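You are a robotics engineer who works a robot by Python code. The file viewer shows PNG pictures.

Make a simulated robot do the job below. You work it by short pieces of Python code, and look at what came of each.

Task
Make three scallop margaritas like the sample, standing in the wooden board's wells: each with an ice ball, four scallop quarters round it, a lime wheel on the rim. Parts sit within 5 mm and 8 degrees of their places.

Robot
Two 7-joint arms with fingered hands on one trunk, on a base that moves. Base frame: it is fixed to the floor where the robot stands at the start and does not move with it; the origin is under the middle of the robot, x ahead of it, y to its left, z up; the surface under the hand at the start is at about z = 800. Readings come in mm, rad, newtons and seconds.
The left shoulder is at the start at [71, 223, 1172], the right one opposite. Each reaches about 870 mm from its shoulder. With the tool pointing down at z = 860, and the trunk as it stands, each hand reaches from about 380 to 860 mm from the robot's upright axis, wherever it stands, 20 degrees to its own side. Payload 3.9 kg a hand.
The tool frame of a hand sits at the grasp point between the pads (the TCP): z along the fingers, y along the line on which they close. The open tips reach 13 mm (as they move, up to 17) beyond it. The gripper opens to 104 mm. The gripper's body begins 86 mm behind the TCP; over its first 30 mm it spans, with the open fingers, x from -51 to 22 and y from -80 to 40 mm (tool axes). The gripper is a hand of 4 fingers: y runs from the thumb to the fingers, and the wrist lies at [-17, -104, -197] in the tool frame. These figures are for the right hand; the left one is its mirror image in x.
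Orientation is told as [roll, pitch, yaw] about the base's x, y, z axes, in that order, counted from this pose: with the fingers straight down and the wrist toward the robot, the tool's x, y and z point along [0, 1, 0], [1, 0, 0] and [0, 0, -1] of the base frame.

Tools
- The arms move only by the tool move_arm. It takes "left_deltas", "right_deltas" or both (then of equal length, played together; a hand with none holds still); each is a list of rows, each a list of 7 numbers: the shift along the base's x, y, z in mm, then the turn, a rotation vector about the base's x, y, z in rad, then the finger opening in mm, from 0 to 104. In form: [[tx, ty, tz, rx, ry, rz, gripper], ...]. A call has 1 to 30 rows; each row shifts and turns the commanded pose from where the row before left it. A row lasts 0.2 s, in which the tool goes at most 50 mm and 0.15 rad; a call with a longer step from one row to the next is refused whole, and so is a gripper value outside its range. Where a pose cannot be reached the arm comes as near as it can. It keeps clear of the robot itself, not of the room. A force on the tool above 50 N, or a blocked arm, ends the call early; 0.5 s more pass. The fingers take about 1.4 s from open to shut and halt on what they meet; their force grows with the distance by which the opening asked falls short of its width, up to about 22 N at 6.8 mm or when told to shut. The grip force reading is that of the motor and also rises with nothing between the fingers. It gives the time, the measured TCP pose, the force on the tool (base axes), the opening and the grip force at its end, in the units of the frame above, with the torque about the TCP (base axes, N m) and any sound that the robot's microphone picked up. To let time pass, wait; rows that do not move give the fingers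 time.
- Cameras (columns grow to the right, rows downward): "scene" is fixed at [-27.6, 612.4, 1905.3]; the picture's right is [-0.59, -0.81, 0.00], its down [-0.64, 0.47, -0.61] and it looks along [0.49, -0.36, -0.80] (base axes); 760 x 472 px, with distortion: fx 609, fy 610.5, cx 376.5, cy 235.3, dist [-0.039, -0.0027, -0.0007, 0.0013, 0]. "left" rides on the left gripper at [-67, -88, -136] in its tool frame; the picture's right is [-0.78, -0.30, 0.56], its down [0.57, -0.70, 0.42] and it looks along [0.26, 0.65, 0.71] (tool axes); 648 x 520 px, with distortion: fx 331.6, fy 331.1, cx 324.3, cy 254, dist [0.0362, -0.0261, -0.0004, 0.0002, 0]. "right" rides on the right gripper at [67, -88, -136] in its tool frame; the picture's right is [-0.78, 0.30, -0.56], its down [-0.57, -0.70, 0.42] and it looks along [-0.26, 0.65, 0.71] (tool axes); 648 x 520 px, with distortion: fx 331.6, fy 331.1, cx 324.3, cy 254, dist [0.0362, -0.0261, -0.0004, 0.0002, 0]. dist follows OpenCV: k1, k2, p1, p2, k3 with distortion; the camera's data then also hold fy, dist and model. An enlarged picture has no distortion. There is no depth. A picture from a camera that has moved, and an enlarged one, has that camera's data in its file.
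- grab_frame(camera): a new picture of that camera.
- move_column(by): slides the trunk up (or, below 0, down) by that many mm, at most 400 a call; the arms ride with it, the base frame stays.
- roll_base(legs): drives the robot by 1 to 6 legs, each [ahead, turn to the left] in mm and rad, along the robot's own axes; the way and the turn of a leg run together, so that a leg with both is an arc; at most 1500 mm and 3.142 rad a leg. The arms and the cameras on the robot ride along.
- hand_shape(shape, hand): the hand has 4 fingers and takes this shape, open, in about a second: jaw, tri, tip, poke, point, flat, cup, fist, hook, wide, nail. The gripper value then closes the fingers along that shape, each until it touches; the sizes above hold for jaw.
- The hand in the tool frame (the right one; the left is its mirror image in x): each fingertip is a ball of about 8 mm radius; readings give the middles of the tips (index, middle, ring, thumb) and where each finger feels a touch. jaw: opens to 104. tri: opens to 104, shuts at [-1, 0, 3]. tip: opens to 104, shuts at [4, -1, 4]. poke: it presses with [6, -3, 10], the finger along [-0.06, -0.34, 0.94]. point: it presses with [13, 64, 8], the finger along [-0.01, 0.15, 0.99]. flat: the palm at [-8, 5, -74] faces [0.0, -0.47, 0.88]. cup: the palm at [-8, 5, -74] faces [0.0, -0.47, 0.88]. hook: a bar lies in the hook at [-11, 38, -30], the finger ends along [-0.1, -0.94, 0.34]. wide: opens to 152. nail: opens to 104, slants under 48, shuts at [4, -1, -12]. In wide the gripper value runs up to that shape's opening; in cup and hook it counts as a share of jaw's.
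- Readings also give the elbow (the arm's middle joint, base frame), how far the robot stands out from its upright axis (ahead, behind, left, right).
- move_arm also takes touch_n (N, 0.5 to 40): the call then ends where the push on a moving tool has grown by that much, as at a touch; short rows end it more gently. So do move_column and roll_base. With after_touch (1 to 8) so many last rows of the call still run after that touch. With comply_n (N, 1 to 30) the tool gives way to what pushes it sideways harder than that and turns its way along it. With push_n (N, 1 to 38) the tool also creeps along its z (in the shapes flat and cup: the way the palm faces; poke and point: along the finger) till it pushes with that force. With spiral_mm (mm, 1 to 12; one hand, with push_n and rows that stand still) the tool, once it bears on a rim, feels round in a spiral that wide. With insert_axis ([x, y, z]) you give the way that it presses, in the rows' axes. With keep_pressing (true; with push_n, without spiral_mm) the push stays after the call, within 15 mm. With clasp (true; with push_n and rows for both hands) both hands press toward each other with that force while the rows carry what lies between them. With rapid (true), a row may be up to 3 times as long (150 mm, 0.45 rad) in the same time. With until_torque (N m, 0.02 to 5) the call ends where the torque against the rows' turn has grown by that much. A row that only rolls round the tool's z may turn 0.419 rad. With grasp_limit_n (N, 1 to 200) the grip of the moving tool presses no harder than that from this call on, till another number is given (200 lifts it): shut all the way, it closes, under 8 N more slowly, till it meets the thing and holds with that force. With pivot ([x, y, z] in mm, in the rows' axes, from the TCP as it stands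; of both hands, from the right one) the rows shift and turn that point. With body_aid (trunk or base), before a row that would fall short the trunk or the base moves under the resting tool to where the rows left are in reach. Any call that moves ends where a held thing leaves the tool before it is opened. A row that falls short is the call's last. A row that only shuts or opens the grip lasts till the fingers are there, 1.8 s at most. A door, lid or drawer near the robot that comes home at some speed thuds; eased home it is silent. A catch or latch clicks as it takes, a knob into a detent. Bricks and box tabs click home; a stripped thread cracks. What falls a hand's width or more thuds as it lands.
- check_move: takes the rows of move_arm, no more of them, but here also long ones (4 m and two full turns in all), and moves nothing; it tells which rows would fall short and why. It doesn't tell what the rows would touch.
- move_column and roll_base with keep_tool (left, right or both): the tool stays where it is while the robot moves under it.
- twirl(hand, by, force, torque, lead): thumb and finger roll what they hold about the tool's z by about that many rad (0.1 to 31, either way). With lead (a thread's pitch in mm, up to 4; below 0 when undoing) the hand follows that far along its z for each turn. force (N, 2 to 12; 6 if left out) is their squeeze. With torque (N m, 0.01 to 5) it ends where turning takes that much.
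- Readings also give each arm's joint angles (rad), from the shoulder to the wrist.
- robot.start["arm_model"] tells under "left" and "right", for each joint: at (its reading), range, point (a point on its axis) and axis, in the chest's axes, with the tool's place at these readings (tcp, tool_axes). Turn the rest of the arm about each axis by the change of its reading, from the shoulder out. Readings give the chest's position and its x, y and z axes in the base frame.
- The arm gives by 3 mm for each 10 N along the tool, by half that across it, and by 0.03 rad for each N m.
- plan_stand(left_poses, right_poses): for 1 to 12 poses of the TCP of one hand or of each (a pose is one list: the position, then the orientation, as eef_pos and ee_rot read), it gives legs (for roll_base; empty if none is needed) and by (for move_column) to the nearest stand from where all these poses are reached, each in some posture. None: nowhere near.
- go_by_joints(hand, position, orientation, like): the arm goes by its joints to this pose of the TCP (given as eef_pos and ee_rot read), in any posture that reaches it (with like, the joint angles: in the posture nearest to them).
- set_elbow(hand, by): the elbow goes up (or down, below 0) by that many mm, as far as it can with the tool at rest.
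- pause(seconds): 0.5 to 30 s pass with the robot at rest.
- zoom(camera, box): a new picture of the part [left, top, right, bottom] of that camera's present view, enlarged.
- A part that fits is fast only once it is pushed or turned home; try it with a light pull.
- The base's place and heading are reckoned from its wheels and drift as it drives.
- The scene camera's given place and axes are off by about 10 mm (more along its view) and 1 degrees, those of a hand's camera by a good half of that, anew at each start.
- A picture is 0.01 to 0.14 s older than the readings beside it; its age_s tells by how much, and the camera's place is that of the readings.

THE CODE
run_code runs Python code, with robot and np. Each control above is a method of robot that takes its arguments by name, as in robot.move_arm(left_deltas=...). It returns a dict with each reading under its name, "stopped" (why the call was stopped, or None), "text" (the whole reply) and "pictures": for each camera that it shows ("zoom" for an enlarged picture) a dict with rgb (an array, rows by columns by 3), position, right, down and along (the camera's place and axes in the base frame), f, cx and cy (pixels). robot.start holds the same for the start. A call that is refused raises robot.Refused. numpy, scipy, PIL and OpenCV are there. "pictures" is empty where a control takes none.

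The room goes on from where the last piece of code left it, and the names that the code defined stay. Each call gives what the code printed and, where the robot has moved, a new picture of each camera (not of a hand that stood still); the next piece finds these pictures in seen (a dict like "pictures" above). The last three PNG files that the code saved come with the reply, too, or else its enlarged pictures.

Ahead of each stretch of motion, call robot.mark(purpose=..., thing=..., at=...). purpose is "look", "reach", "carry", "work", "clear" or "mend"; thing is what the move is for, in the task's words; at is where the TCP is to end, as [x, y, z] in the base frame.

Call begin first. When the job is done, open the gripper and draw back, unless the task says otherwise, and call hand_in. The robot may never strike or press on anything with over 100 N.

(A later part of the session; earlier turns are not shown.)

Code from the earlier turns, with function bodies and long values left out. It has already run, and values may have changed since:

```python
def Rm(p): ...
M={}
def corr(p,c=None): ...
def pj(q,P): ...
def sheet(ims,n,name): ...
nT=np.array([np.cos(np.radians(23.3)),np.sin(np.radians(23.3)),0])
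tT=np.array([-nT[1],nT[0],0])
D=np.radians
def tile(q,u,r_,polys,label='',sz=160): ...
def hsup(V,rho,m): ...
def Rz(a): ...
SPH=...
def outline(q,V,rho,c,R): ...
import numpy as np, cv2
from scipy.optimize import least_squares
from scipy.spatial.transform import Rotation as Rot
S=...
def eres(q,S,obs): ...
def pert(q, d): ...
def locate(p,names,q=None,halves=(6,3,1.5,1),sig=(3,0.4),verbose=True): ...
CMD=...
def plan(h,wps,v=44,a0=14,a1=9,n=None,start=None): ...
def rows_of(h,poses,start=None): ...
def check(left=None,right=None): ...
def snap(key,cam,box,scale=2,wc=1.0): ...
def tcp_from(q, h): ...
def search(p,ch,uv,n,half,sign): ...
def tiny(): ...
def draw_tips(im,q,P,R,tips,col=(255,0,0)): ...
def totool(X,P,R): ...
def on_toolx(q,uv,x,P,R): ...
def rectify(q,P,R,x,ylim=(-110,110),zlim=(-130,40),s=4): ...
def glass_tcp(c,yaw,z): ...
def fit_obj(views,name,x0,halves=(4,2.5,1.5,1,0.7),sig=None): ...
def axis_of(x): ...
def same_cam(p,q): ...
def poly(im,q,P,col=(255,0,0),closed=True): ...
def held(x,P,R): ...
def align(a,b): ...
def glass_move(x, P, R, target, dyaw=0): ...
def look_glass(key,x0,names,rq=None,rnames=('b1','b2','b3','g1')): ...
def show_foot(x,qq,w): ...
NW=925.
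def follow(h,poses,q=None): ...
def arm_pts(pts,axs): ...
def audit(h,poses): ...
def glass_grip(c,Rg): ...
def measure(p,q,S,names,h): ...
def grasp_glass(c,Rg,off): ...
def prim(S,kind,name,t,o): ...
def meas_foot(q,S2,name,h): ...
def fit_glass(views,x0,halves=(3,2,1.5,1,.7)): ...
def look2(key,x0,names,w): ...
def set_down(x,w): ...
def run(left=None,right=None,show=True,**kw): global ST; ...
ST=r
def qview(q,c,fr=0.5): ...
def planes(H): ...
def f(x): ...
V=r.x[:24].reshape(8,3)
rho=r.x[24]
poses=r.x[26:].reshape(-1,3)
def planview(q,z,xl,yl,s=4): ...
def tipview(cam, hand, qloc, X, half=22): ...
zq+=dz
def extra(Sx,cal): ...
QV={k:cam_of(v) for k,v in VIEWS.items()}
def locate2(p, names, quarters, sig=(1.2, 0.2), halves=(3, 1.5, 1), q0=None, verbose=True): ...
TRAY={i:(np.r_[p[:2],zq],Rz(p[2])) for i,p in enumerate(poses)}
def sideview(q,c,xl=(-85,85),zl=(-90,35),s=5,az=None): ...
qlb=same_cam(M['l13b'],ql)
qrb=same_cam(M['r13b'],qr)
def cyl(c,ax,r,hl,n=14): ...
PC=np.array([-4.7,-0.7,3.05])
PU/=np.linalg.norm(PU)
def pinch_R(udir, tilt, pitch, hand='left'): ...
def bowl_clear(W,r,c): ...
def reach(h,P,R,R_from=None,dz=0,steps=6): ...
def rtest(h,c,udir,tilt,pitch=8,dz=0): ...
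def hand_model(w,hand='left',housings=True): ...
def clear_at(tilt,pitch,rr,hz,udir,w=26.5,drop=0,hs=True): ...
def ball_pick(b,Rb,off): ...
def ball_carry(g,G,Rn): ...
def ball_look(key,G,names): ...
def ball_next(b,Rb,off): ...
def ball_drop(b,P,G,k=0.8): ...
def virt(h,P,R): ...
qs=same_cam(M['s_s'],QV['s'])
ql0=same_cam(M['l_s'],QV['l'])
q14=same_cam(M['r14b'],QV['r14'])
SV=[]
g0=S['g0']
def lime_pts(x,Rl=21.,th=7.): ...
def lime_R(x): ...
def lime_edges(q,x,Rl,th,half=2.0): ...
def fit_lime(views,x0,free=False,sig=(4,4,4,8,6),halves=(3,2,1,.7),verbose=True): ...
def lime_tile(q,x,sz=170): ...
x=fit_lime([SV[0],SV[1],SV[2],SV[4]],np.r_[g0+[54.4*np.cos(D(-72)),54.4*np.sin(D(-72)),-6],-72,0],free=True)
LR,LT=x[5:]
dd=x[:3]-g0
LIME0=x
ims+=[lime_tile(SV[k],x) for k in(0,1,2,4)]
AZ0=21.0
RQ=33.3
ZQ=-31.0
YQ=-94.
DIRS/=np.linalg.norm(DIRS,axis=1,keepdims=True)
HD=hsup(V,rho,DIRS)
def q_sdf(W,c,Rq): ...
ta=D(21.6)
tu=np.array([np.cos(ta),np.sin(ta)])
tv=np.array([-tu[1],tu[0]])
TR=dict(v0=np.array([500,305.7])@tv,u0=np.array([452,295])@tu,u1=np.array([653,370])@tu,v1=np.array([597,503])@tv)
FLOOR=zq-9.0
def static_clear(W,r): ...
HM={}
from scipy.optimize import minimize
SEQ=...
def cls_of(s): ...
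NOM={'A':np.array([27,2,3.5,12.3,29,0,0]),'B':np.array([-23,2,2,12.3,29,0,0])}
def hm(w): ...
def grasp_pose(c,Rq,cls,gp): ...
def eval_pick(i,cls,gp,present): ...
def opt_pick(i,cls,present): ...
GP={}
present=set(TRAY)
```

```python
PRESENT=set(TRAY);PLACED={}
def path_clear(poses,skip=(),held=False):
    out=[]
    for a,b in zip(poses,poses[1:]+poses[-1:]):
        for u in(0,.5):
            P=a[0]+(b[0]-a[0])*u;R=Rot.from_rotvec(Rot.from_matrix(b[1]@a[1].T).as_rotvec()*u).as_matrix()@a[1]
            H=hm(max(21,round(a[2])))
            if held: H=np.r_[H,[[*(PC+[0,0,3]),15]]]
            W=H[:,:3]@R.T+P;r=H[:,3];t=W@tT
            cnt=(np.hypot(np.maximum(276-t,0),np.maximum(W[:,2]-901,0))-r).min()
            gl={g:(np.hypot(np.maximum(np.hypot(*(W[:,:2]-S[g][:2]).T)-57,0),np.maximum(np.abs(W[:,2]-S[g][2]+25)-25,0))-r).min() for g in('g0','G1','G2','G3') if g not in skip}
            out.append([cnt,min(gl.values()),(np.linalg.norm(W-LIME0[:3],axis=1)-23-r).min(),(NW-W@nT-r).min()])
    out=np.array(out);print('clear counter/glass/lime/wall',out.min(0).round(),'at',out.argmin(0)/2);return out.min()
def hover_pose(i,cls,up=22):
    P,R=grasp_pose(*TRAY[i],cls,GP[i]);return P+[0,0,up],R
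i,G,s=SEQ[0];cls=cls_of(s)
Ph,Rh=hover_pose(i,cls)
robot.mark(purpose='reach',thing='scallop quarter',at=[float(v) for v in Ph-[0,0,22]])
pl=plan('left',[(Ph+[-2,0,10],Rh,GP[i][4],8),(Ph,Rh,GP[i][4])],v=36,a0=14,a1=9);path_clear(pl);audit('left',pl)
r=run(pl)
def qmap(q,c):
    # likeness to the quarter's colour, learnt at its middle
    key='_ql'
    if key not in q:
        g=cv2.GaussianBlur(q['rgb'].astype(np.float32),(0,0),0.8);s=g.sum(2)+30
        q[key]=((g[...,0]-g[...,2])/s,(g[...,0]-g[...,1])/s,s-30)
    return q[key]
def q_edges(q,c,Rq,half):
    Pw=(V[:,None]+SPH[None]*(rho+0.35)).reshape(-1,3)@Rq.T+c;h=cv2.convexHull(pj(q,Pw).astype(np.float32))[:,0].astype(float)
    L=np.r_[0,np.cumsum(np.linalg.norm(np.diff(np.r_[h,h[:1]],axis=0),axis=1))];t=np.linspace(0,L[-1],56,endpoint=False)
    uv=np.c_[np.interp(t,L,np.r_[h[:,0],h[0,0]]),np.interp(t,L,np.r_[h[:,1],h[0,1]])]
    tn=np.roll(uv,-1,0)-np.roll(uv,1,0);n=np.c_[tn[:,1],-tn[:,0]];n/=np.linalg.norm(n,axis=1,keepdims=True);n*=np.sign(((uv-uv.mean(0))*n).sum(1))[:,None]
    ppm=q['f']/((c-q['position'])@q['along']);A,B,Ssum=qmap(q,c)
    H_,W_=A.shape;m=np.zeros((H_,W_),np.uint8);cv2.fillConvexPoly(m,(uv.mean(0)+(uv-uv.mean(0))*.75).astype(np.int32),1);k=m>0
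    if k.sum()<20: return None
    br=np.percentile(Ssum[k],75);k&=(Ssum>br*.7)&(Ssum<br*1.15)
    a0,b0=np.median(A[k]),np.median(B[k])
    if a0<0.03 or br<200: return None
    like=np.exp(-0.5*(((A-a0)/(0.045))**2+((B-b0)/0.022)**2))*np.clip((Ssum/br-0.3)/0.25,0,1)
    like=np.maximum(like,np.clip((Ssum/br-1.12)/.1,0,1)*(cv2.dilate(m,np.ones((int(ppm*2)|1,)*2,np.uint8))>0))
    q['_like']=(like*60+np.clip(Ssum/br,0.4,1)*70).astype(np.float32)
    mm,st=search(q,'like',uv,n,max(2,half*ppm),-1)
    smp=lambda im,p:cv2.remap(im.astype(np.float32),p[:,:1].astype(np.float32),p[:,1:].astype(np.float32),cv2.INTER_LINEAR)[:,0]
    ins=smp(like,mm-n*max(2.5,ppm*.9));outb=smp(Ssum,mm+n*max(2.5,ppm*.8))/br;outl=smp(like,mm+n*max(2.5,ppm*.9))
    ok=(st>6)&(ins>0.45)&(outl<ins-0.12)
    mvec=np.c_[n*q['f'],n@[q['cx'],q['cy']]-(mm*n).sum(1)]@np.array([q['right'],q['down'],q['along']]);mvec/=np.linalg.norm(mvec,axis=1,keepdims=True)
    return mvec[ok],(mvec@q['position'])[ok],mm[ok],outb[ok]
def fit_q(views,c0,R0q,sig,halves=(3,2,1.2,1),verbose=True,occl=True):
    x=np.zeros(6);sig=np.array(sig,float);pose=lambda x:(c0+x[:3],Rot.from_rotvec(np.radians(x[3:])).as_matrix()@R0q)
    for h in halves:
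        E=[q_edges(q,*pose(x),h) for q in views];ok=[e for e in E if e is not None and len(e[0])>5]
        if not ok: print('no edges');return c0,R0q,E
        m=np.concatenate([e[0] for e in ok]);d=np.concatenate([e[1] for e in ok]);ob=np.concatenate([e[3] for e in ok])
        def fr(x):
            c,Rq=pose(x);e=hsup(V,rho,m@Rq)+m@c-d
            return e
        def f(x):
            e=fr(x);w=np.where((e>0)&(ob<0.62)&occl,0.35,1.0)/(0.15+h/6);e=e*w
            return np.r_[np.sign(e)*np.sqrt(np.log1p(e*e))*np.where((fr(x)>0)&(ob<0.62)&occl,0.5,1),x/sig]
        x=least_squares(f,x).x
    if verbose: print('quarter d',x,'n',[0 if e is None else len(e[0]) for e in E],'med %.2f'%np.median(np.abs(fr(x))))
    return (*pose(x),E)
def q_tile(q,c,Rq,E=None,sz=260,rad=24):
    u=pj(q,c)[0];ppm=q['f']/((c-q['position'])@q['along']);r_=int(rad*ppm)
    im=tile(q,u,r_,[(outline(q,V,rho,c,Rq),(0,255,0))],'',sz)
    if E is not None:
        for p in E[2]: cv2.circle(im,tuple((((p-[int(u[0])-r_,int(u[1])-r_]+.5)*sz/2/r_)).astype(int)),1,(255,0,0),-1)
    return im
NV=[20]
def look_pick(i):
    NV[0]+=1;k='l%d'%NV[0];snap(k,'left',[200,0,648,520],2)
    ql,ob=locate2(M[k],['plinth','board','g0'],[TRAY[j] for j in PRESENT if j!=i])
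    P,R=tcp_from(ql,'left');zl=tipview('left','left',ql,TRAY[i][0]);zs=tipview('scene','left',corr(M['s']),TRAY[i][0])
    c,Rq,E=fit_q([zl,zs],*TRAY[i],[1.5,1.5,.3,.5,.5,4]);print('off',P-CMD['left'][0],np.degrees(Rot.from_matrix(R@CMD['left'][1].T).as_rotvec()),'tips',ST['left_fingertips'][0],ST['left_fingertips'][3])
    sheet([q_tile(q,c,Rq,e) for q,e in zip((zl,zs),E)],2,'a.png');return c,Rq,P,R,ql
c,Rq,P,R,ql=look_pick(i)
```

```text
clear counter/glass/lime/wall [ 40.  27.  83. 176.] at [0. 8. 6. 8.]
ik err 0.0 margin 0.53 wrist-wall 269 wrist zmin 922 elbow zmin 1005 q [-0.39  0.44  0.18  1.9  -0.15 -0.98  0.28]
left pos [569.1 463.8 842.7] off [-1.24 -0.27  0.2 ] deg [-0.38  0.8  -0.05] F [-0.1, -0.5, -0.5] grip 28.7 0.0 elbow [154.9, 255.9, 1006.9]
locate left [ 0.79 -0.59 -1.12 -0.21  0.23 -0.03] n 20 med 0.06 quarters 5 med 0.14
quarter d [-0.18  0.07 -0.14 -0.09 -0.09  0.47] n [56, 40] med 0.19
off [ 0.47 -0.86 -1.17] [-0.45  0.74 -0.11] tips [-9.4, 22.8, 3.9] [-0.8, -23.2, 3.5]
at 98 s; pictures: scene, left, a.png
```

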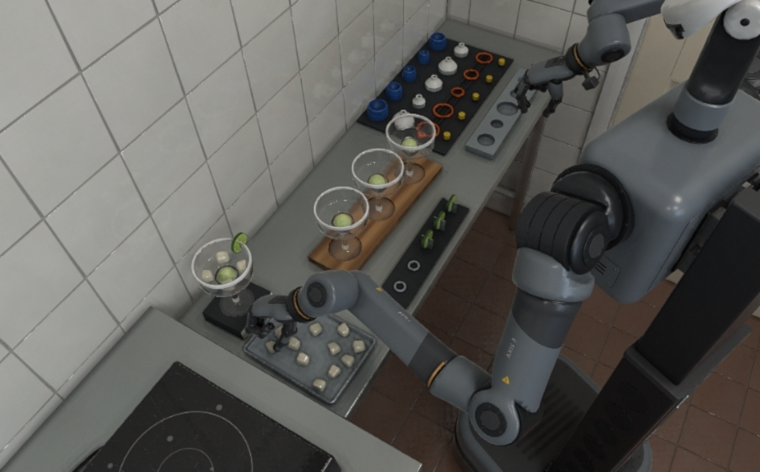

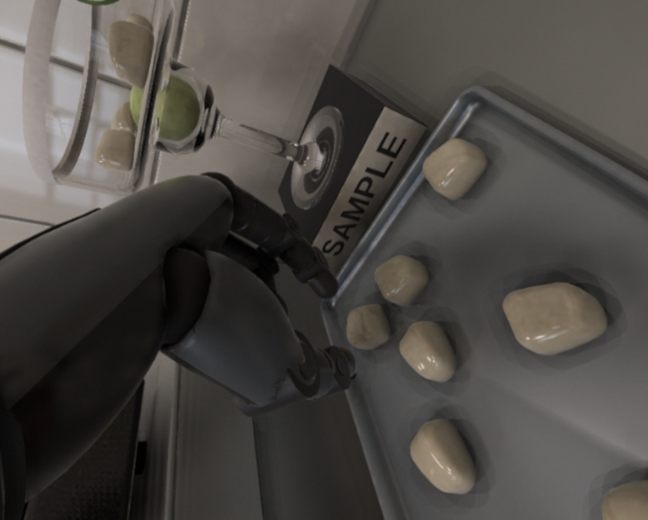

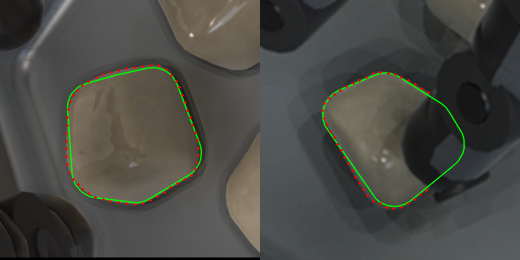

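```python
def show_tips(ql,P,R,hand='left',idx=(0,3),extra=()):
    ims=[];t=np.array(ST[hand+'_fingertips'])[list(idx)];X=P+R@t.mean(0)
    for cam,q0 in((hand,ql),('scene',corr(M['s'])))+tuple(extra):
        q=tipview(cam,hand,q0,X);q['rgb']=np.clip((q['rgb']/255.)**0.55*255,0,255).astype(np.uint8)
        polys=[(cv2.convexHull(pj(q,P+R@tt+SPH*8).astype(np.float32))[:,0],(0,255,0)) for tt in t]
        ims.append(tile(q,pj(q,X)[0],int(38*q['f']/((X-q['position'])@q['along'])),polys,cam,460))
    sheet(ims,len(ims),'b.png')
show_tips(ql,P,R)
```

```text
at 98 s; pictures: b.png
```

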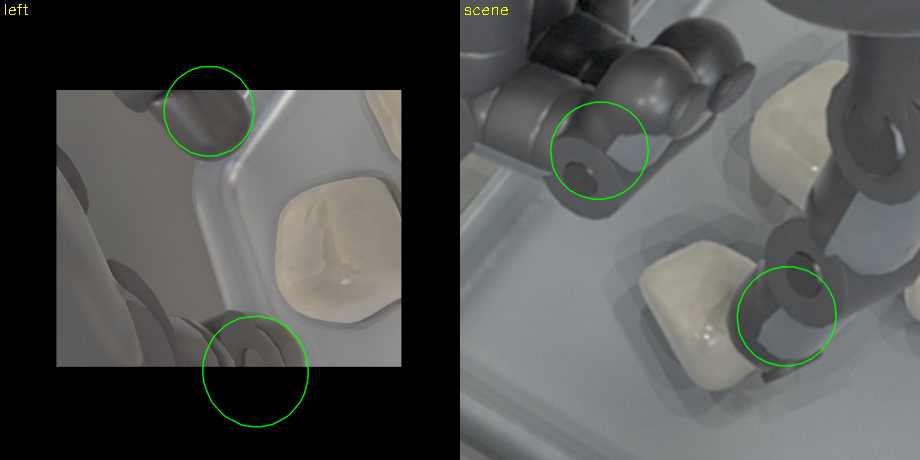

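```python
def to_cmd(Pt,Rt_,P,R,h='left'): return CMD[h][0]+Pt-P,Rt_@R.T@CMD[h][1]
def do_pick(i,cls,c,Rq,P,R,force=4):
    Pt,Rt_=grasp_pose(c,Rq,cls,GP[i]);g,Rg=to_cmd(Pt,Rt_,P,R);w=GP[i][4]
    pl=plan('left',[(g+[0,0,13],Rg,w,4),(g,Rg,w)],v=11,a0=8,a1=4)
    pl+=[(g,Rg,x) for x in(w-3.5,w-7,w-10.5,10,10)]
    r=run(pl,grasp_limit_n=force);print(r.get('left_touch'),r['left_fingertips'][0],r['left_fingertips'][3]);return g,Rg,r
def look_held(c0,R0q,names,quarters=(),sig=(1.5,1.5,1.5,4,4,4),tool=False):
    NV[0]+=1;k='l%d'%NV[0];snap(k,'left',[200,0,648,520],2)
    ql,ob=locate2(M[k],names,list(quarters));P,R=tcp_from(ql,'left')
    if tool: c0,R0q=P+R@c0,R@R0q
    zl=tipview('left','left',ql,c0);zs=tipview('scene','left',corr(M['s']),c0)
    c,Rq,E=fit_q([zl,zs],c0,R0q,sig);print('off',P-CMD['left'][0],'in tool',totool(c,P,R),'rpy',Rot.from_matrix(Rq).as_euler('xyz',degrees=True))
    sheet([q_tile(q,c,Rq,e) for q,e in zip((zl,zs),E)],2,'a.png');return c,Rq,P,R,ql
g,Rg,r=do_pick(i,cls,c,Rq,P,R)
PRESENT.discard(i)
c,Rq,P,R,ql=look_held(c,Rq,['plinth','board','g0'],[TRAY[j] for j in PRESENT])
```

```text
left pos [569.4 465.5 821.1] off [-0.26  0.5  -0.43] deg [-0.33  0.69 -0.1 ] F [-0.6, 0.0, 0.6] grip 21.9 4.5 elbow [156.8, 249.1, 1003.7]
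[[-7.0, 9.4, 5.3], None, None, [-2.4, -12.3, 3.5]] [-7.5, 15.8, 4.9] [0.1, -19.3, 2.1]
locate left [ 1.13 -0.79 -0.82 -0.16  0.22 -0.09] n 20 med 0.06 quarters 5 med 0.18
quarter d [-0.77  0.02  0.3   1.61  0.58 -3.59] n [43, 36] med 0.23
off [ 0.78 -0.38 -0.76] in tool [-6.55 -2.02  5.83] rpy [1.56 0.35 3.25]
at 101 s; pictures: scene, left, a.png
```

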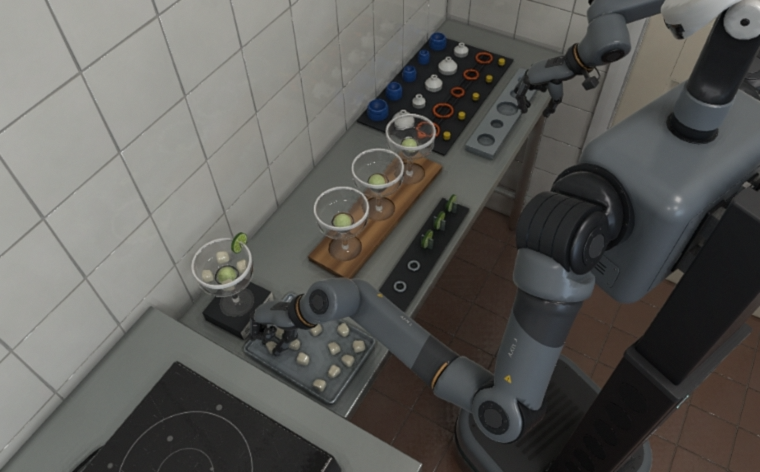

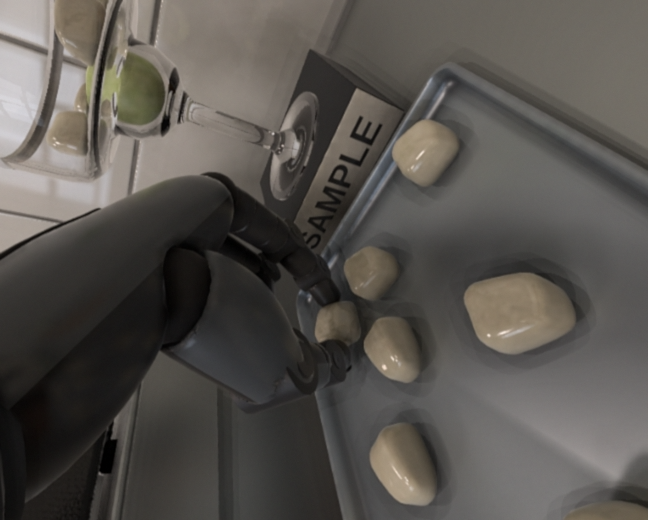

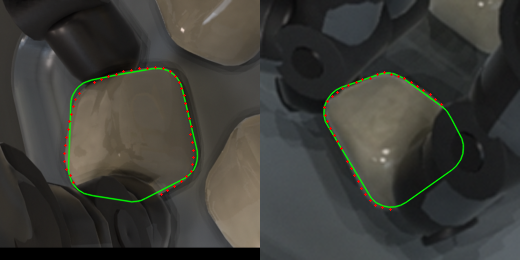

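```python
def slot(G,s):
    az=AZ0+s;return S[G]+[RQ*np.cos(D(az)),RQ*np.sin(D(az)),ZQ],Rz(D(az+YQ))
def place_pose(c,Rq,P,R,G,s,tiltfix=None):
    # true TCP pose that puts the held quarter on its place
    ct,Rt_=slot(G,s);Rn=Rt_@Rq.T@R
    if tiltfix is not None: Rn=Rot.from_rotvec(Rt_[:,0]*D(tiltfix[0])+Rt_[:,1]*D(tiltfix[1])+np.array([0,0,D(tiltfix[2])])).as_matrix()@Rn
    return ct-Rn@totool(c,P,R),Rn
def bowl_check(P,R,G,w=25.5):
    out=[]
    for hs in(False,True):
        H=hand_model(w,housings=hs);W=H[:,:3]@R.T+P;k=np.hypot(*(W[:,:2]-S[G][:2]).T)<70;out.append(bowl_clear(W[k],H[k,3],S[G]+[0,0,-1]*0 if False else S[G]).min())
    H=hand_model(w);W=H[:,:3]@R.T+P
    oth=min([20]+[(q_sdf(W,*v)-H[:,3]).min() for (g,_),v in PLACED.items() if g==G]);ball=(np.linalg.norm(W-S[G]-[0,0,-48],axis=1)-18-H[:,3]).min()
    nb=min((np.hypot(np.maximum(np.hypot(*(W[:,:2]-S[g][:2]).T)-57,0),np.maximum(W[:,2]-S[g][2],0))-H[:,3]).min() for g in('G1','G2','G3') if g!=G)
    return np.array(out+[oth,ball,nb])
def carry(c,Rq,P,R,G,s,tf=None,go=True,via=None):
    Pt,Rt_=place_pose(c,Rq,P,R,G,s,tf);print('bowl capsule/housing/other/ball/next glass',bowl_check(Pt,Rt_,G))
    P0,R0c=CMD['left'][0].copy(),CMD['left'][1].copy();g,Rg=to_cmd(Pt+[0,0,47],Rt_,P,R)
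    mid=Rot.from_rotvec(Rot.from_matrix(Rg@R0c.T).as_rotvec()*0.5).as_matrix()@R0c
    via=np.r_[np.array([600,330.])*0.6+P0[:2]*0.4,955] if via is None else via
    pl=plan('left',[(P0+[0,0,45],None,10,22),(via,mid,10,60),(g+(via-g)*[1,1,0]/np.linalg.norm((via-g)[:2])*35+[0,0,30],Rg,10,25),(g,Rg,10)],v=44,a0=8,a1=7)
    cl=path_clear(pl,held=True);audit('left',pl)
    if go and cl>2.5:
        robot.mark(purpose='carry',thing='scallop quarter',at=[float(v) for v in Pt]);r=run(pl);print(r.get('left_touch'));return True
HELD=(totool(c,P,R),R.T@Rq)
if carry(c,Rq,P,R,G,s): c,Rq,P,R,ql=look_held(*HELD,['G1','G2','G3','board'],tool=True)
```

```text
bowl capsule/housing/other/ball/next glass [ 0.68 -1.   20.   17.65 59.71]
clear counter/glass/lime/wall [ 52.   2.  65. 156.] at [ 0.  13.   5.5 13. ]
ik err 0.0 margin 0.17 wrist-wall 269 wrist zmin 903 elbow zmin 1005 q [-0.04  0.64 -0.18  2.24  0.08 -1.35  0.17]
at 101 s; pictures: none, as the robot has not moved
```

```python
def best_fix(c,Rq,P,R,G,s):
    def cost(u):
        tf=u*[3.5,2.5,1.6];Pt,Rt_=place_pose(c,Rq,P,R,G,s,tf);b=bowl_check(Pt+[0,0,1],Rt_,G);h=lambda x:max(0,x)**2
        return 0.5*(u**2).sum()+0.9*h(2.8-b[0])+0.15*h(0.5-b[1])+h(2.5-b[2])+h(2-b[3])
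    r=minimize(cost,np.zeros(3),method='Nelder-Mead',options=dict(maxfev=70,xatol=.05,fatol=.01,initial_simplex=np.r_[np.zeros((1,3)),np.eye(3)*.7]));tf=r.x*[3.5,2.5,1.6];print('fix',tf);return tf
def carry(c,Rq,P,R,G,s,go=True,via=None):
    tf=best_fix(c,Rq,P,R,G,s)
    Pt,Rt_=place_pose(c,Rq,P,R,G,s,tf);print('bowl capsule/housing/other/ball/next glass',bowl_check(Pt,Rt_,G))
    P0,R0c=CMD['left'][0].copy(),CMD['left'][1].copy();g,Rg=to_cmd(Pt+[0,0,49],Rt_,P,R)
    mid=Rot.from_rotvec(Rot.from_matrix(Rg@R0c.T).as_rotvec()*0.5).as_matrix()@R0c
    via=np.r_[np.array([590,330.])*0.6+P0[:2]*0.4,960] if via is None else via
    pl=plan('left',[(P0+[0,0,45],None,10,22),(via,mid,10,60),(g+(via-g)*[1,1,0]/np.linalg.norm((via-g)[:2])*35+[0,0,32],Rg,10,25),(g,Rg,10)],v=44,a0=8,a1=7)
    cl=path_clear(pl,held=True);audit('left',pl)
    if go and cl>1.5:
        robot.mark(purpose='carry',thing='scallop quarter',at=[float(v) for v in Pt]);r=run(pl);print(r.get('left_touch'));return True
if carry(c,Rq,P,R,G,s): c,Rq,P,R,ql=look_held(*HELD,['G1','G2','G3','board'],tool=True)
```

```text
fix [ 1.5  -0.76 -0.76]
bowl capsule/housing/other/ball/next glass [ 1.95 -1.   20.   17.66 58.64]
clear counter/glass/lime/wall [ 52.   5.  71. 157.] at [ 0.  13.   5.5 13. ]
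ik err 0.0 margin 0.15 wrist-wall 274 wrist zmin 903 elbow zmin 1005 q [-0.06  0.64 -0.19  2.25  0.05 -1.32  0.16]
left pos [695.3 239.8 983.1] off [ 1.73  1.17 -0.51] deg [-0.22  0.41  0.1 ] F [-0.3, 0.9, -0.2] grip 20.9 4.0 elbow [259.1, 293.6, 1019.1]
[[-7.4, 8.8, 4.8], None, None, [-1.7, -11.7, 4.4]]
locate left [ 0.4  -0.8  -0.97 -0.11  0.19  0.02] n 152 med 0.05 quarters 0 med nan
quarter d [ 0.05  0.28 -0.53 -0.73  0.35 -0.81] n [40, 30] med 0.24
off [ 1.15 -0.04 -1.85] in tool [-6.53 -2.07  6.43] rpy [  0.55  -1.22 -29.29]
at 104 s; pictures: scene, left, a.png
```

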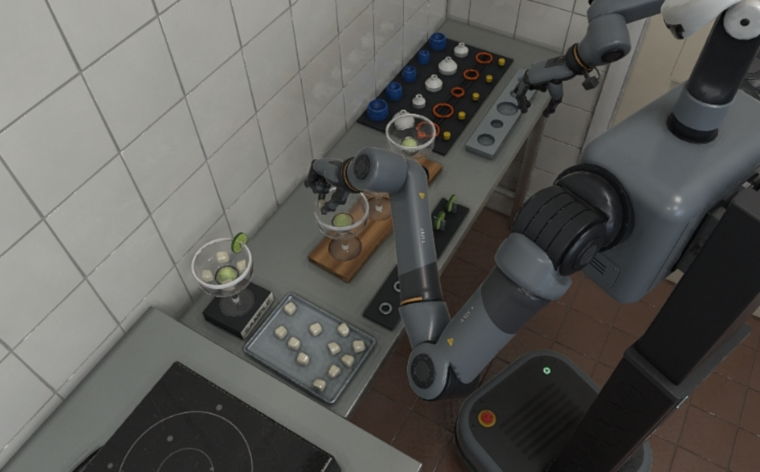

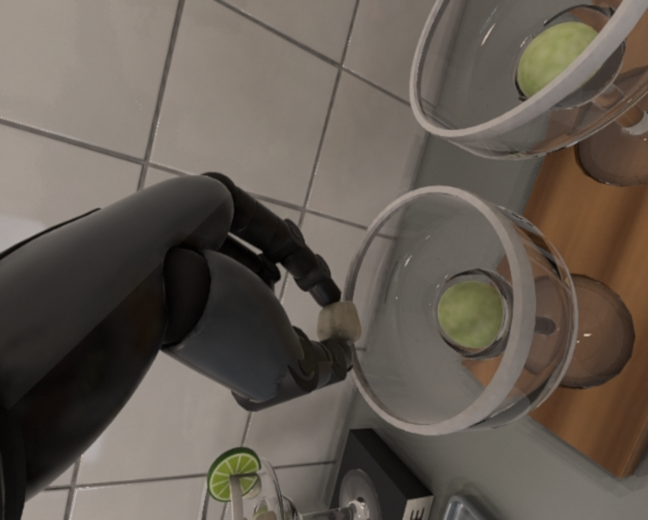

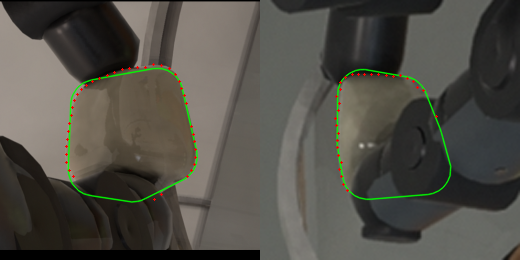

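```python
q19=locate2(M['r19'],['board','G2','G3'],[])[0];qs19=corr(M['s19'])
for n in('G1','G2','G3'):
    old=S[n].copy();new=fit_obj([qs19]+([q19] if n!='G1' else [])+([ql] if n!='G3' else []),n,S[n],halves=(1.5,1,.7),sig=[2,2,.2]);print(new-old);S[n]=new
def lower(c,Rq,P,R,G,s,h=5):
    tf=best_fix(c,Rq,P,R,G,s);Pt,Rt_=place_pose(c,Rq,P,R,G,s,tf);print('bowl',bowl_check(Pt,Rt_,G))
    g,Rg=to_cmd(Pt+[0,0,h],Rt_,P,R)
    pl=plan('left',[(g+[0,0,32],Rg,10,5),(g,Rg,10)],v=15,a0=9,a1=5)
    return run(pl)
HELD=(totool(c,P,R),R.T@Rq)
r=lower(c,Rq,P,R,G,s);print(r.get('left_touch'))
c,Rq,P,R,ql=look_held(*HELD,['G1','G2','G3','board'],tool=True);print('to go',slot(G,s)[0]-c)
```

```text
locate right [-0.13 -0.05 -0.41  0.03 -0.02  0.13] n 142 med 0.06 quarters 0 med nan
fit G1 [678.91 204.83 956.51] [(103, np.float64(0.04)), (82, np.float64(0.07))]
[-0.05 -0.01 -0.05]
fit G2 [724.17  77.95 956.47] [(101, np.float64(0.05)), (15, np.float64(0.04)), (48, np.float64(0.06))]
[ 0.01  0.   -0.08]
fit G3 [768.83 -49.21 956.44] [(101, np.float64(0.1)), (89, np.float64(0.07))]
[ 0.26  0.22 -0.12]
fix [ 1.76 -0.76 -0.73]
bowl [ 2.08 -1.   20.   17.37 57.75]
left pos [695.2 237.1 938.7] off [ 2.22 -0.77 -2.53] deg [-0.18  0.33  0.03] F [0.3, -0.6, -0.2] grip 20.9 4.0 elbow [241.4, 285.8, 1009.0]
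[[-7.4, 9.0, 4.1], None, None, [-2.2, -12.1, 3.6]]
locate left [ 0.17  0.07 -0.43 -0.06  0.07 -0.08] n 124 med 0.04 quarters 0 med nan
quarter d [-0.44 -0.4   0.39 -1.88  1.2   0.66] n [40, 30] med 0.26
off [ 0.93 -0.13 -1.75] in tool [-6.75 -2.38  5.83] rpy [ -0.3   -0.75 -28.22]
to go [ 0.63  0.48 -5.48]
at 106 s; pictures: scene, left, a.png
```

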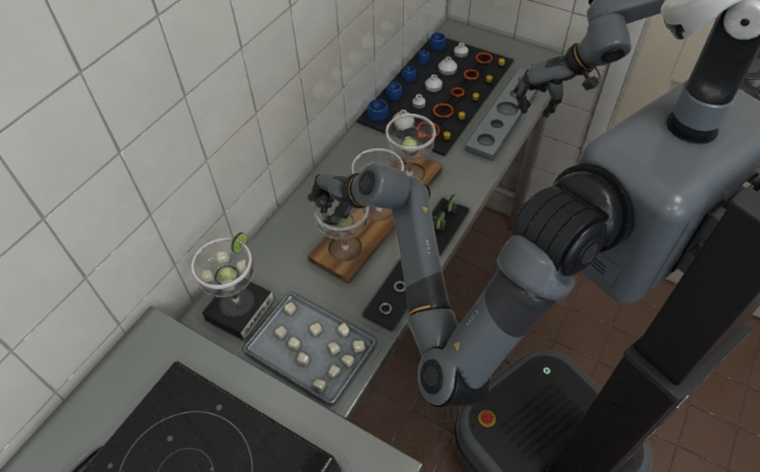

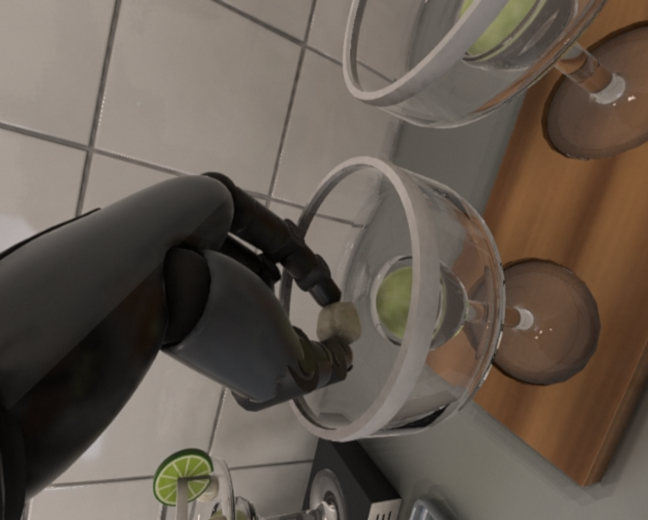

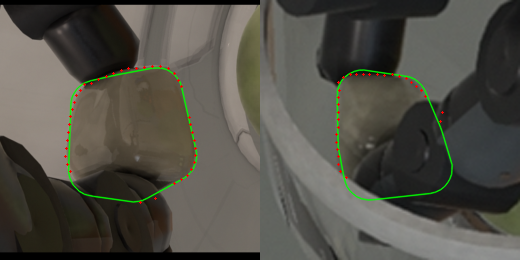

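```python
def settle(c,G,s,gap=0.4):
    d=slot(G,s)[0]-c+[0,0,gap];d[:2]*=0.7;P0,Rg=CMD['left'][0].copy(),CMD['left'][1]
    r=run([(P0+d*[1,1,u],Rg,10) for u in(.4,.75,1)],touch_n=2)
    P0=CMD['left'][0].copy();inw=(S[G]-c)*[1,1,0];inw/=np.linalg.norm(inw)
    robot.mark(purpose='clear',thing='scallop quarter',at=[float(v) for v in P0+[0,0,50]])
    rel=[(P0,Rg,w) for w in(21,26,26)]
    pl=rel+plan('left',[(P0+[0,0,16],Rg,26,8),(P0+inw*6+[0,0,50],Rg,26)],start=rel[-1],v=22,a0=5,a1=12)
    return run(pl)
def look_placed(G,s):
    NV[0]+=1;k='l%d'%NV[0];snap(k,'left',[200,0,648,520],2)
    ql,ob=locate2(M[k],['G1','G2','G3','board'],[]);c0,R0q=slot(G,s)
    zl=tipview('left','left',ql,c0);zs=tipview('scene','left',corr(M['s']),c0)
    c,Rq,E=fit_q([zl,zs],c0,R0q,[3,3,1,2,2,8]);PLACED[(G,s)]=(c,Rq)
    sheet([q_tile(q,c,Rq,e) for q,e in zip((zl,zs),E)],2,'a.png');return c,Rq
r=settle(c,G,s);look_placed(G,s);
```

```text
left pos [694.4 238.  934.3] off [ 0.98 -0.21 -1.85] deg [-0.18  0.33  0.03] F [0.3, 0.5, -0.3] grip 20.9 4.5 elbow [237.2, 282.4, 1010.0]
left pos [691.  232.7 984.8] off [-0.04 -0.   -1.35] deg [ 0.12  0.68 -0.  ] F [-0.2, 0.5, 0.4] grip 26.5 0.2 elbow [259.1, 291.1, 1015.9]
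locate left [-0.68 -0.5  -0.76 -0.03  0.22 -0.02] n 151 med 0.05 quarters 0 med nan
quarter d [ 0.49  0.64  0.14 -0.99  0.96  3.33] n [51, 47] med 0.17
at 109 s; pictures: scene, left, a.png
```

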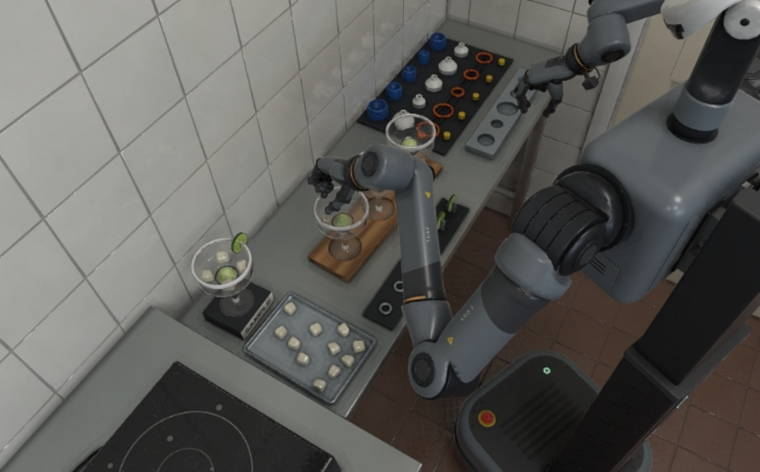

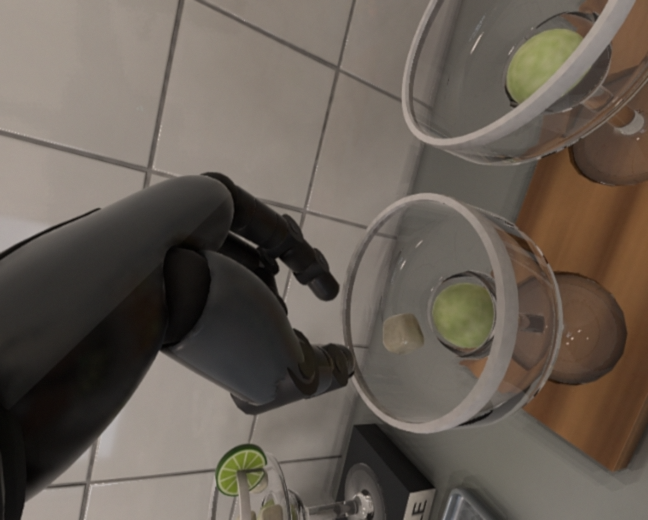

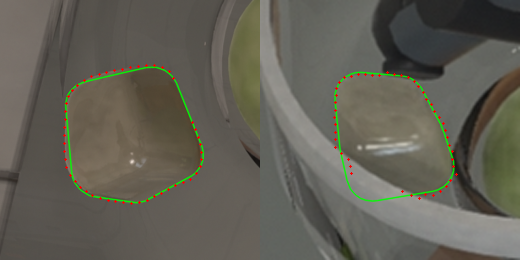

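```python
def slerp(Ra,Rb,u): return Rot.from_rotvec(Rot.from_matrix(Rb@Ra.T).as_rotvec()*u).as_matrix()@Ra
def approach(i,cls,go=True,off=np.array([0.6,-0.4,-1.0]),via=None,u=0.5,u2=0.93):
    Ph,Rh=hover_pose(i,cls);Ph=Ph-off;P0,R0c=CMD['left'][0].copy(),CMD['left'][1].copy();w=GP[i][4]
    via=np.r_[np.array([590,310.])*0.65+Ph[:2]*0.35,985] if via is None else np.array(via,float)
    back=(via-Ph)*[1,1,0];back*=min(1,25/np.linalg.norm(back))
    pl=plan('left',[(P0+[0,0,14],None,26,12),(via,slerp(R0c,Rh,u),w,70),(Ph+back+[0,0,55],slerp(R0c,Rh,u2),w,35),(Ph,Rh,w)],v=44,a0=12,a1=8)
    cl=path_clear(pl[1:]);audit('left',pl);check(pl)
    if go and cl>1.5:
        robot.mark(purpose='reach',thing='scallop quarter',at=[float(v) for v in Ph-[0,0,22]]);run(pl);return True
def check(left=None,right=None):
    P={h:list(p) for h,p in(('left',left),('right',right)) if p is not None};n=max(map(len,P.values()))
    for h in P: P[h]+=[P[h][-1]]*(n-len(P[h]))
    if n>30:
        idx=np.linspace(0,n-1,30).round().astype(int);P={h:[P[h][i] for i in idx] for h in P}
    r=robot.check_move(**{h+'_deltas':rows_of(h,P[h]) for h in P});t=r['text'].split('fingertips at')[0];print(n,'rows:',t[:500]);return 'every row is in reach' in t
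i,G,s=SEQ[1];cls=cls_of(s);approach(i,cls,go=False)
```

```text
clear counter/glass/lime/wall [ 47.  22.  84. 165.] at [21.  3. 21.  0.]
ik err 0.0 margin 0.14 wrist-wall 172 wrist zmin 969 elbow zmin 1017 q [-0.05  1.41 -0.46  1.78  1.54 -1.73 -2.09]
23 rows: every row is in reach
left
at 109 s; pictures: scene
```

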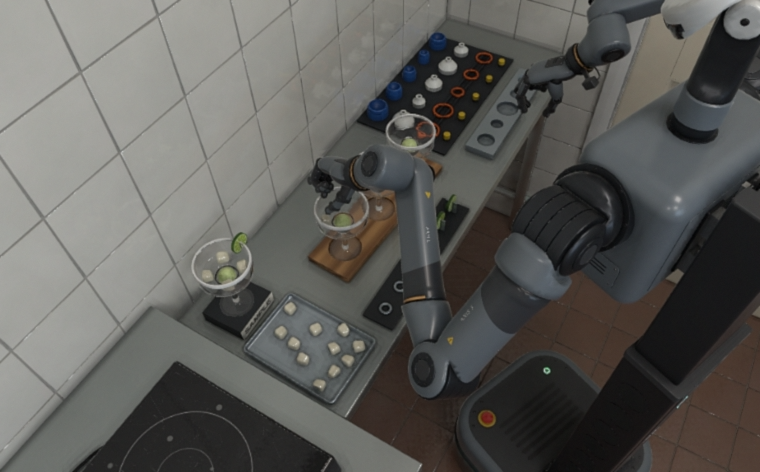

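```python
def env_dist(W,r):
    t=W@tT;cnt=np.hypot(np.maximum(276-t,0),np.maximum(W[:,2]-901,0))-r
    gl=np.minimum.reduce([np.hypot(np.maximum(np.hypot(*(W[:,:2]-S[g][:2]).T)-57,0),np.maximum(W[:,2]-S[g][2],0))-r for g in('g0','G1','G2','G3')])
    return np.array([cnt.min(),gl.min(),(np.linalg.norm(W-LIME0[:3],axis=1)-23-r).min(),(NW-W@nT-r).min(),(W[:,2]-r).min()-860])
def audit(h,poses):
    F=follow(h,poses);out=[]
    for q,e,mg,pts,axs in F:
        sg=np.sign((pts[4]-pts[5])@axs[5]);fw=pts[5]+axs[5]*sg*61
        W=arm_pts(pts,axs);A=np.linspace(pts[3],fw,12)
        out.append(np.minimum(env_dist(W,0),env_dist(A,np.linspace(60,42,12))))
    out=np.array(out).min(0)
    print('ik err %.1f margin %.2f'%(max(f[1] for f in F),min(f[2] for f in F)),'arm: counter/glass/lime/wall/low',out.round(),'q',F[-1][0]);return out.min()
def approach(i,cls,go=True,off=np.array([0.6,-0.4,-1.0]),via=None,u=0.5,u2=0.93):
    Ph,Rh=hover_pose(i,cls);Ph=Ph-off;P0,R0c=CMD['left'][0].copy(),CMD['left'][1].copy();w=GP[i][4]
    via=np.r_[np.array([590,310.])*0.65+Ph[:2]*0.35,985] if via is None else np.array(via,float)
    back=(via-Ph)*[1,1,0];back*=min(1,25/np.linalg.norm(back))
    pl=plan('left',[(P0+[0,0,14],None,26,12),(via,slerp(R0c,Rh,u),w,70),(Ph+back+[0,0,55],slerp(R0c,Rh,u2),w,35),(Ph,Rh,w)],v=44,a0=12,a1=8)
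    cl=path_clear(pl[1:]);ca=audit('left',pl);ok=check(pl)
    if go and cl>1.5 and ca>15 and ok:
        robot.mark(purpose='reach',thing='scallop quarter',at=[float(v) for v in Ph-[0,0,22]]);run(pl);return True
if approach(i,cls): c,Rq,P,R,ql=look_pick(i)
```

```text
clear counter/glass/lime/wall [ 47.  22.  84. 165.] at [21.  3. 21.  0.]
ik err 0.0 margin 0.14 arm: counter/glass/lime/wall/low [ 96.  28.  77. 172.  97.] q [-0.05  1.41 -0.46  1.78  1.54 -1.73 -2.09]
23 rows: every row is in reach
left 
left pos [446.8 427.6 838.6] off [-0.43  2.38 -1.03] deg [ 0.52 -0.21 -0.38] F [0.0, -0.1, 0.0] grip 28.3 0.0 elbow [255.0, 405.4, 1180.2]
locate left [ 1.36  2.86  4.3   0.02 -0.01  0.  ] n 0 med nan quarters 1 med 0.27
quarter d [-1.01  0.26  0.94  0.04  0.   -0.75] n [40, 42] med 0.21
off [0.92 4.61 3.88] [ 0.39 -0.13 -0.25] tips [-9.1, 21.1, 3.8] [-0.4, -21.6, 2.9]
at 114 s; pictures: scene, left, a.png
```

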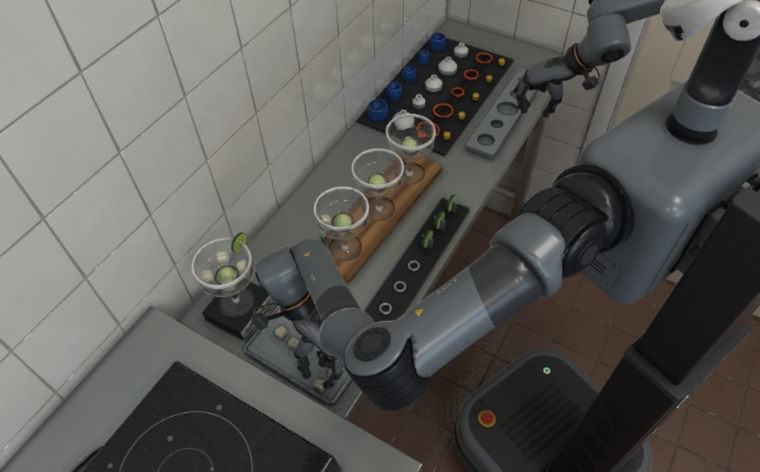

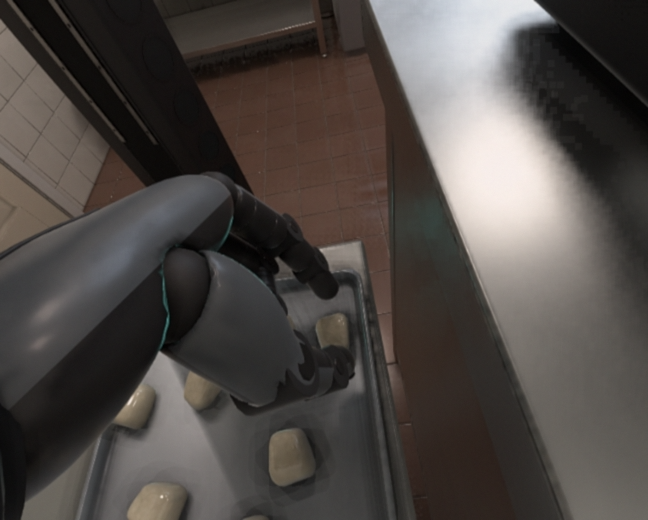

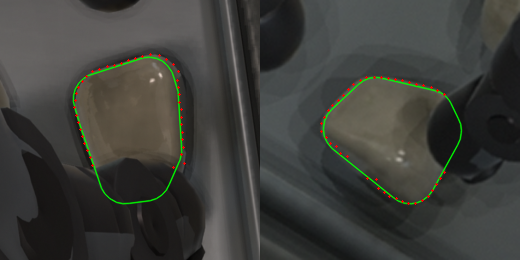

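```python
def locate3(p,names,quarters,sig=(1.1,0.17),halves=(3,2,1.2,1),q0=None):
    q0=corr(p) if q0 is None else q0;d=np.zeros(6);H_,W_=p['rgb'].shape[:2];subs=[]
    for c,Rq in quarters:
        dep=(c-q0['position'])@q0['along']
        if dep<40: continue
        u=pj(q0,c)[0];r_=int(q0['f']/dep*30)
        if not(r_*.3<u[0]<W_-r_*.3 and r_*.3<u[1]<H_-r_*.3): continue
        x0,y0=max(0,int(u[0]-r_)),max(0,int(u[1]-r_));subs.append((c,Rq,dict(rgb=p['rgb'][y0:int(u[1]+r_),x0:int(u[0]+r_)],f=p['f'],cx=p['cx']-x0,cy=p['cy']-y0)))
    for h in halves:
        q=pert(q0,d);obs=measure(p,q,S,names,h);QE=[]
        for c,Rq,sp in subs:
            sp.update({k:q[k] for k in('position','right','down','along')});e=q_edges(sp,c,Rq,h)
            if e is None: continue
            k=e[3]>0.45
            if k.sum()>=12: QE.append((c,Rq,e[0][k]@Rm(q).T))
        def qres(q):
            Rc=np.array([q['right'],q['down'],q['along']]);return np.concatenate([np.zeros(0)]+[hsup(V,rho,mc@Rc@Rq)+(mc@Rc)@(c-q['position']) for c,Rq,mc in QE])
        rb=lambda e:np.sign(e)*np.sqrt(np.log1p(e*e))
        def f(d):
            q=pert(q0,d);return np.r_[rb(eres(q,S,obs)/(h/4))*0.6,rb(qres(q)/(0.2+h/4))*0.45,d[:3]/sig[0],d[3:]/sig[1]]
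        r=least_squares(f,d);d=r.x
    q=pert(q0,d);e=eres(q,S,obs);e2=qres(q)
    print('locate',p['cam'],d,'sd',np.sqrt(np.diag(np.linalg.inv(r.jac.T@r.jac)))[:3],'n',len(e),'med %.2f'%np.median(np.abs(e)),'quarters',len(QE),'med %.2f'%np.median(np.abs(e2)))
    return q,obs
def look_pick(i):
    NV[0]+=1;k='l%d'%NV[0];snap(k,'left',[60,0,648,520],2)
    zs=tipview('scene','left',corr(M['s']),TRAY[i][0])
    ql,ob=locate3(M[k],['plinth','board','g0'],[TRAY[j] for j in PRESENT])
    P,R=tcp_from(ql,'left');zl=tipview('left','left',ql,TRAY[i][0])
    c,Rq,E=fit_q([zl,zs],*TRAY[i],[.7,.7,.2,.5,.5,2]);print('off',P-CMD['left'][0],'fused',M[k]['tcp'][0]-CMD['left'][0])
    sheet([q_tile(q,c,Rq,e) for q,e in zip((zl,zs),E)],2,'a.png');return c,Rq,P,R,ql
c,Rq,P,R,ql=look_pick(i);show_tips(ql,P,R)
```

```text
locate left [ 1.72  1.33  0.23  0.03 -0.03 -0.01] sd [0.23 0.36 0.63] n 0 med nan quarters 3 med 0.20
quarter d [-0.21  0.08 -0.17 -0.19 -0.03 -0.  ] n [39, 40] med 0.16
off [ 1.28  3.07 -0.17] fused [-0.44  1.75 -0.44]
at 114 s; pictures: a.png, b.png
```

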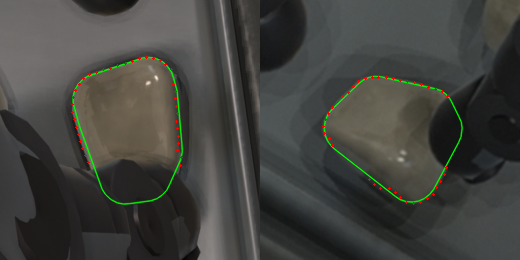

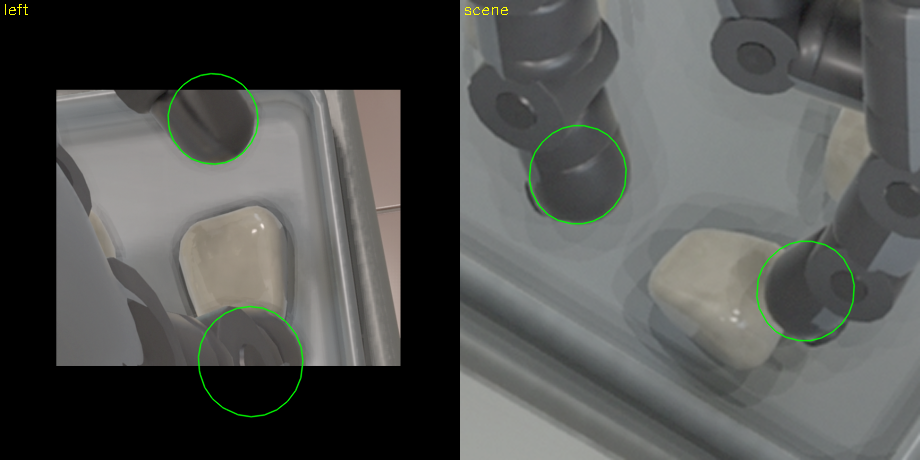

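```python
def look_held(c0,R0q,names=('G1','G2','G3','board'),sig=(1.2,1.2,1.2,3,3,3)):
    NV[0]+=1;k='l%d'%NV[0];snap(k,'left',[160,0,648,520],2)
    ql,ob=locate3(M[k],list(names),[]);P,R=tcp_from(ql,'left');c0,R0q=P+R@c0,R@R0q
    zl=tipview('left','left',ql,c0);zs=tipview('scene','left',corr(M['s']),c0)
    c,Rq,E=fit_q([zl,zs],c0,R0q,sig);print('off',P-CMD['left'][0],'in tool',totool(c,P,R),'rpy',Rot.from_matrix(Rq).as_euler('xyz',degrees=True))
    sheet([q_tile(q,c,Rq,e) for q,e in zip((zl,zs),E)],2,'a.png');return c,Rq,P,R,ql,R0q
def carry(c,Rq,P,R,G,s,go=True,via=None):
    tf=best_fix(c,Rq,P,R,G,s)
    Pt,Rt_=place_pose(c,Rq,P,R,G,s,tf);print('bowl capsule/housing/other/ball/next glass',bowl_check(Pt,Rt_,G))
    P0,R0c=CMD['left'][0].copy(),CMD['left'][1].copy();g=Pt+[0,0,49]-np.array([0.7,0.3,-1.]);Rg=Rt_
    via=np.r_[np.array([590,320.])*0.6+P0[:2]*0.4,965] if via is None else np.array(via,float)
    dv=(via-g)*[1,1,0];L=np.linalg.norm(dv);wp=[(P0+[0,0,45],None,10,22),(via,slerp(R0c,Rg,.5 if L<220 else .4),10,60)]
    if G!='G1': wp.append((g+dv*(1-130/L)+[0,0,38],slerp(R0c,Rg,.75),10,50))
    pl=plan('left',wp+[(g+dv/L*35+[0,0,32],Rg,10,25),(g,Rg,10)],v=44,a0=8,a1=7)
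    cl=path_clear(pl,held=True);ca=audit('left',pl);ok=check(pl)
    if go and cl>1.5 and ca>15 and ok:
        robot.mark(purpose='carry',thing='scallop quarter',at=[float(v) for v in Pt]);r=run(pl);print(r.get('left_touch'));return True
def pick_and_carry(i,G,s,c,Rq,P,R):
    global HELD
    cls=cls_of(s);Pt,Rt_=grasp_pose(c,Rq,cls,GP[i]);g,Rg,r=do_pick(i,cls,c,Rq,P,R);t=r.get('left_touch')
    if not(t and t[0] and t[3] and r['left_grip_width']>15): print('no good grip');return None
    PRESENT.discard(i);ct=totool(c,Pt,Rt_);mid=(np.array(t[0])+t[3])/2
    ct+=PU*((np.array([-4.6,-1.5,4])-ct)@PU);HELD=(ct,Rt_.T@Rq);print('touch mid',mid,'expected in tool',ct)
    if carry(Pt+Rt_@ct,Rq,Pt,Rt_,G,s): return look_held(*HELD)
out=pick_and_carry(i,G,s,c,Rq,P,R)
```

```text
left pos [446.8 423.6 815.8] off [ 0.47  1.77 -0.84] deg [ 0.24 -0.51 -0.46] F [-0.9, 0.5, 0.2] grip 21.0 4.0 elbow [258.8, 397.1, 1161.8]
[[-6.5, 9.7, 5.2], None, None, [-1.7, -9.3, 4.6]] [-8.3, 16.5, 2.6] [-0.1, -17.0, 3.0]
touch mid [-4.1  0.2  4.9] expected in tool [-3.1  -1.25  6.06]
fix [0.77 1.75 0.48]
bowl capsule/housing/other/ball/next glass [ 2.11 -1.   10.06 15.7  33.19]
clear counter/glass/lime/wall [43.  5. 80. 65.] at [ 0. 14.  0. 14.]
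ik err 0.0 margin 0.06 arm: counter/glass/lime/wall/low [104.  24.  72.  45.  92.] q [ 0.82  1.13 -0.76  1.48  2.   -1.83 -1.18]
15 rows: every row is in reach
left 
left pos [654.  215.5 979.4] off [ 1.6   0.41 -0.32] deg [ 0.34  0.07 -0.43] F [1.0, -0.7, -0.2] grip 20.9 3.3 elbow [430.0, 348.7, 1194.3]
[[-6.8, 10.1, 4.5], None, None, [-1.6, -9.3, 4.6]]
locate left [ 2.3   0.53  0.01  0.02 -0.02 -0.13] sd [0.11 0.12 0.24] n 102 med 0.10 quarters 0 med nan
quarter d [-2.67 -1.06 -1.34  1.18  2.46 -1.9 ] n [40, 0] med 0.20
off [ 2.91  0.88 -0.28] in tool [-4.65  0.64  8.08] rpy [ 3.66  1.73 60.25]
at 120 s; pictures: scene, left, a.png
```

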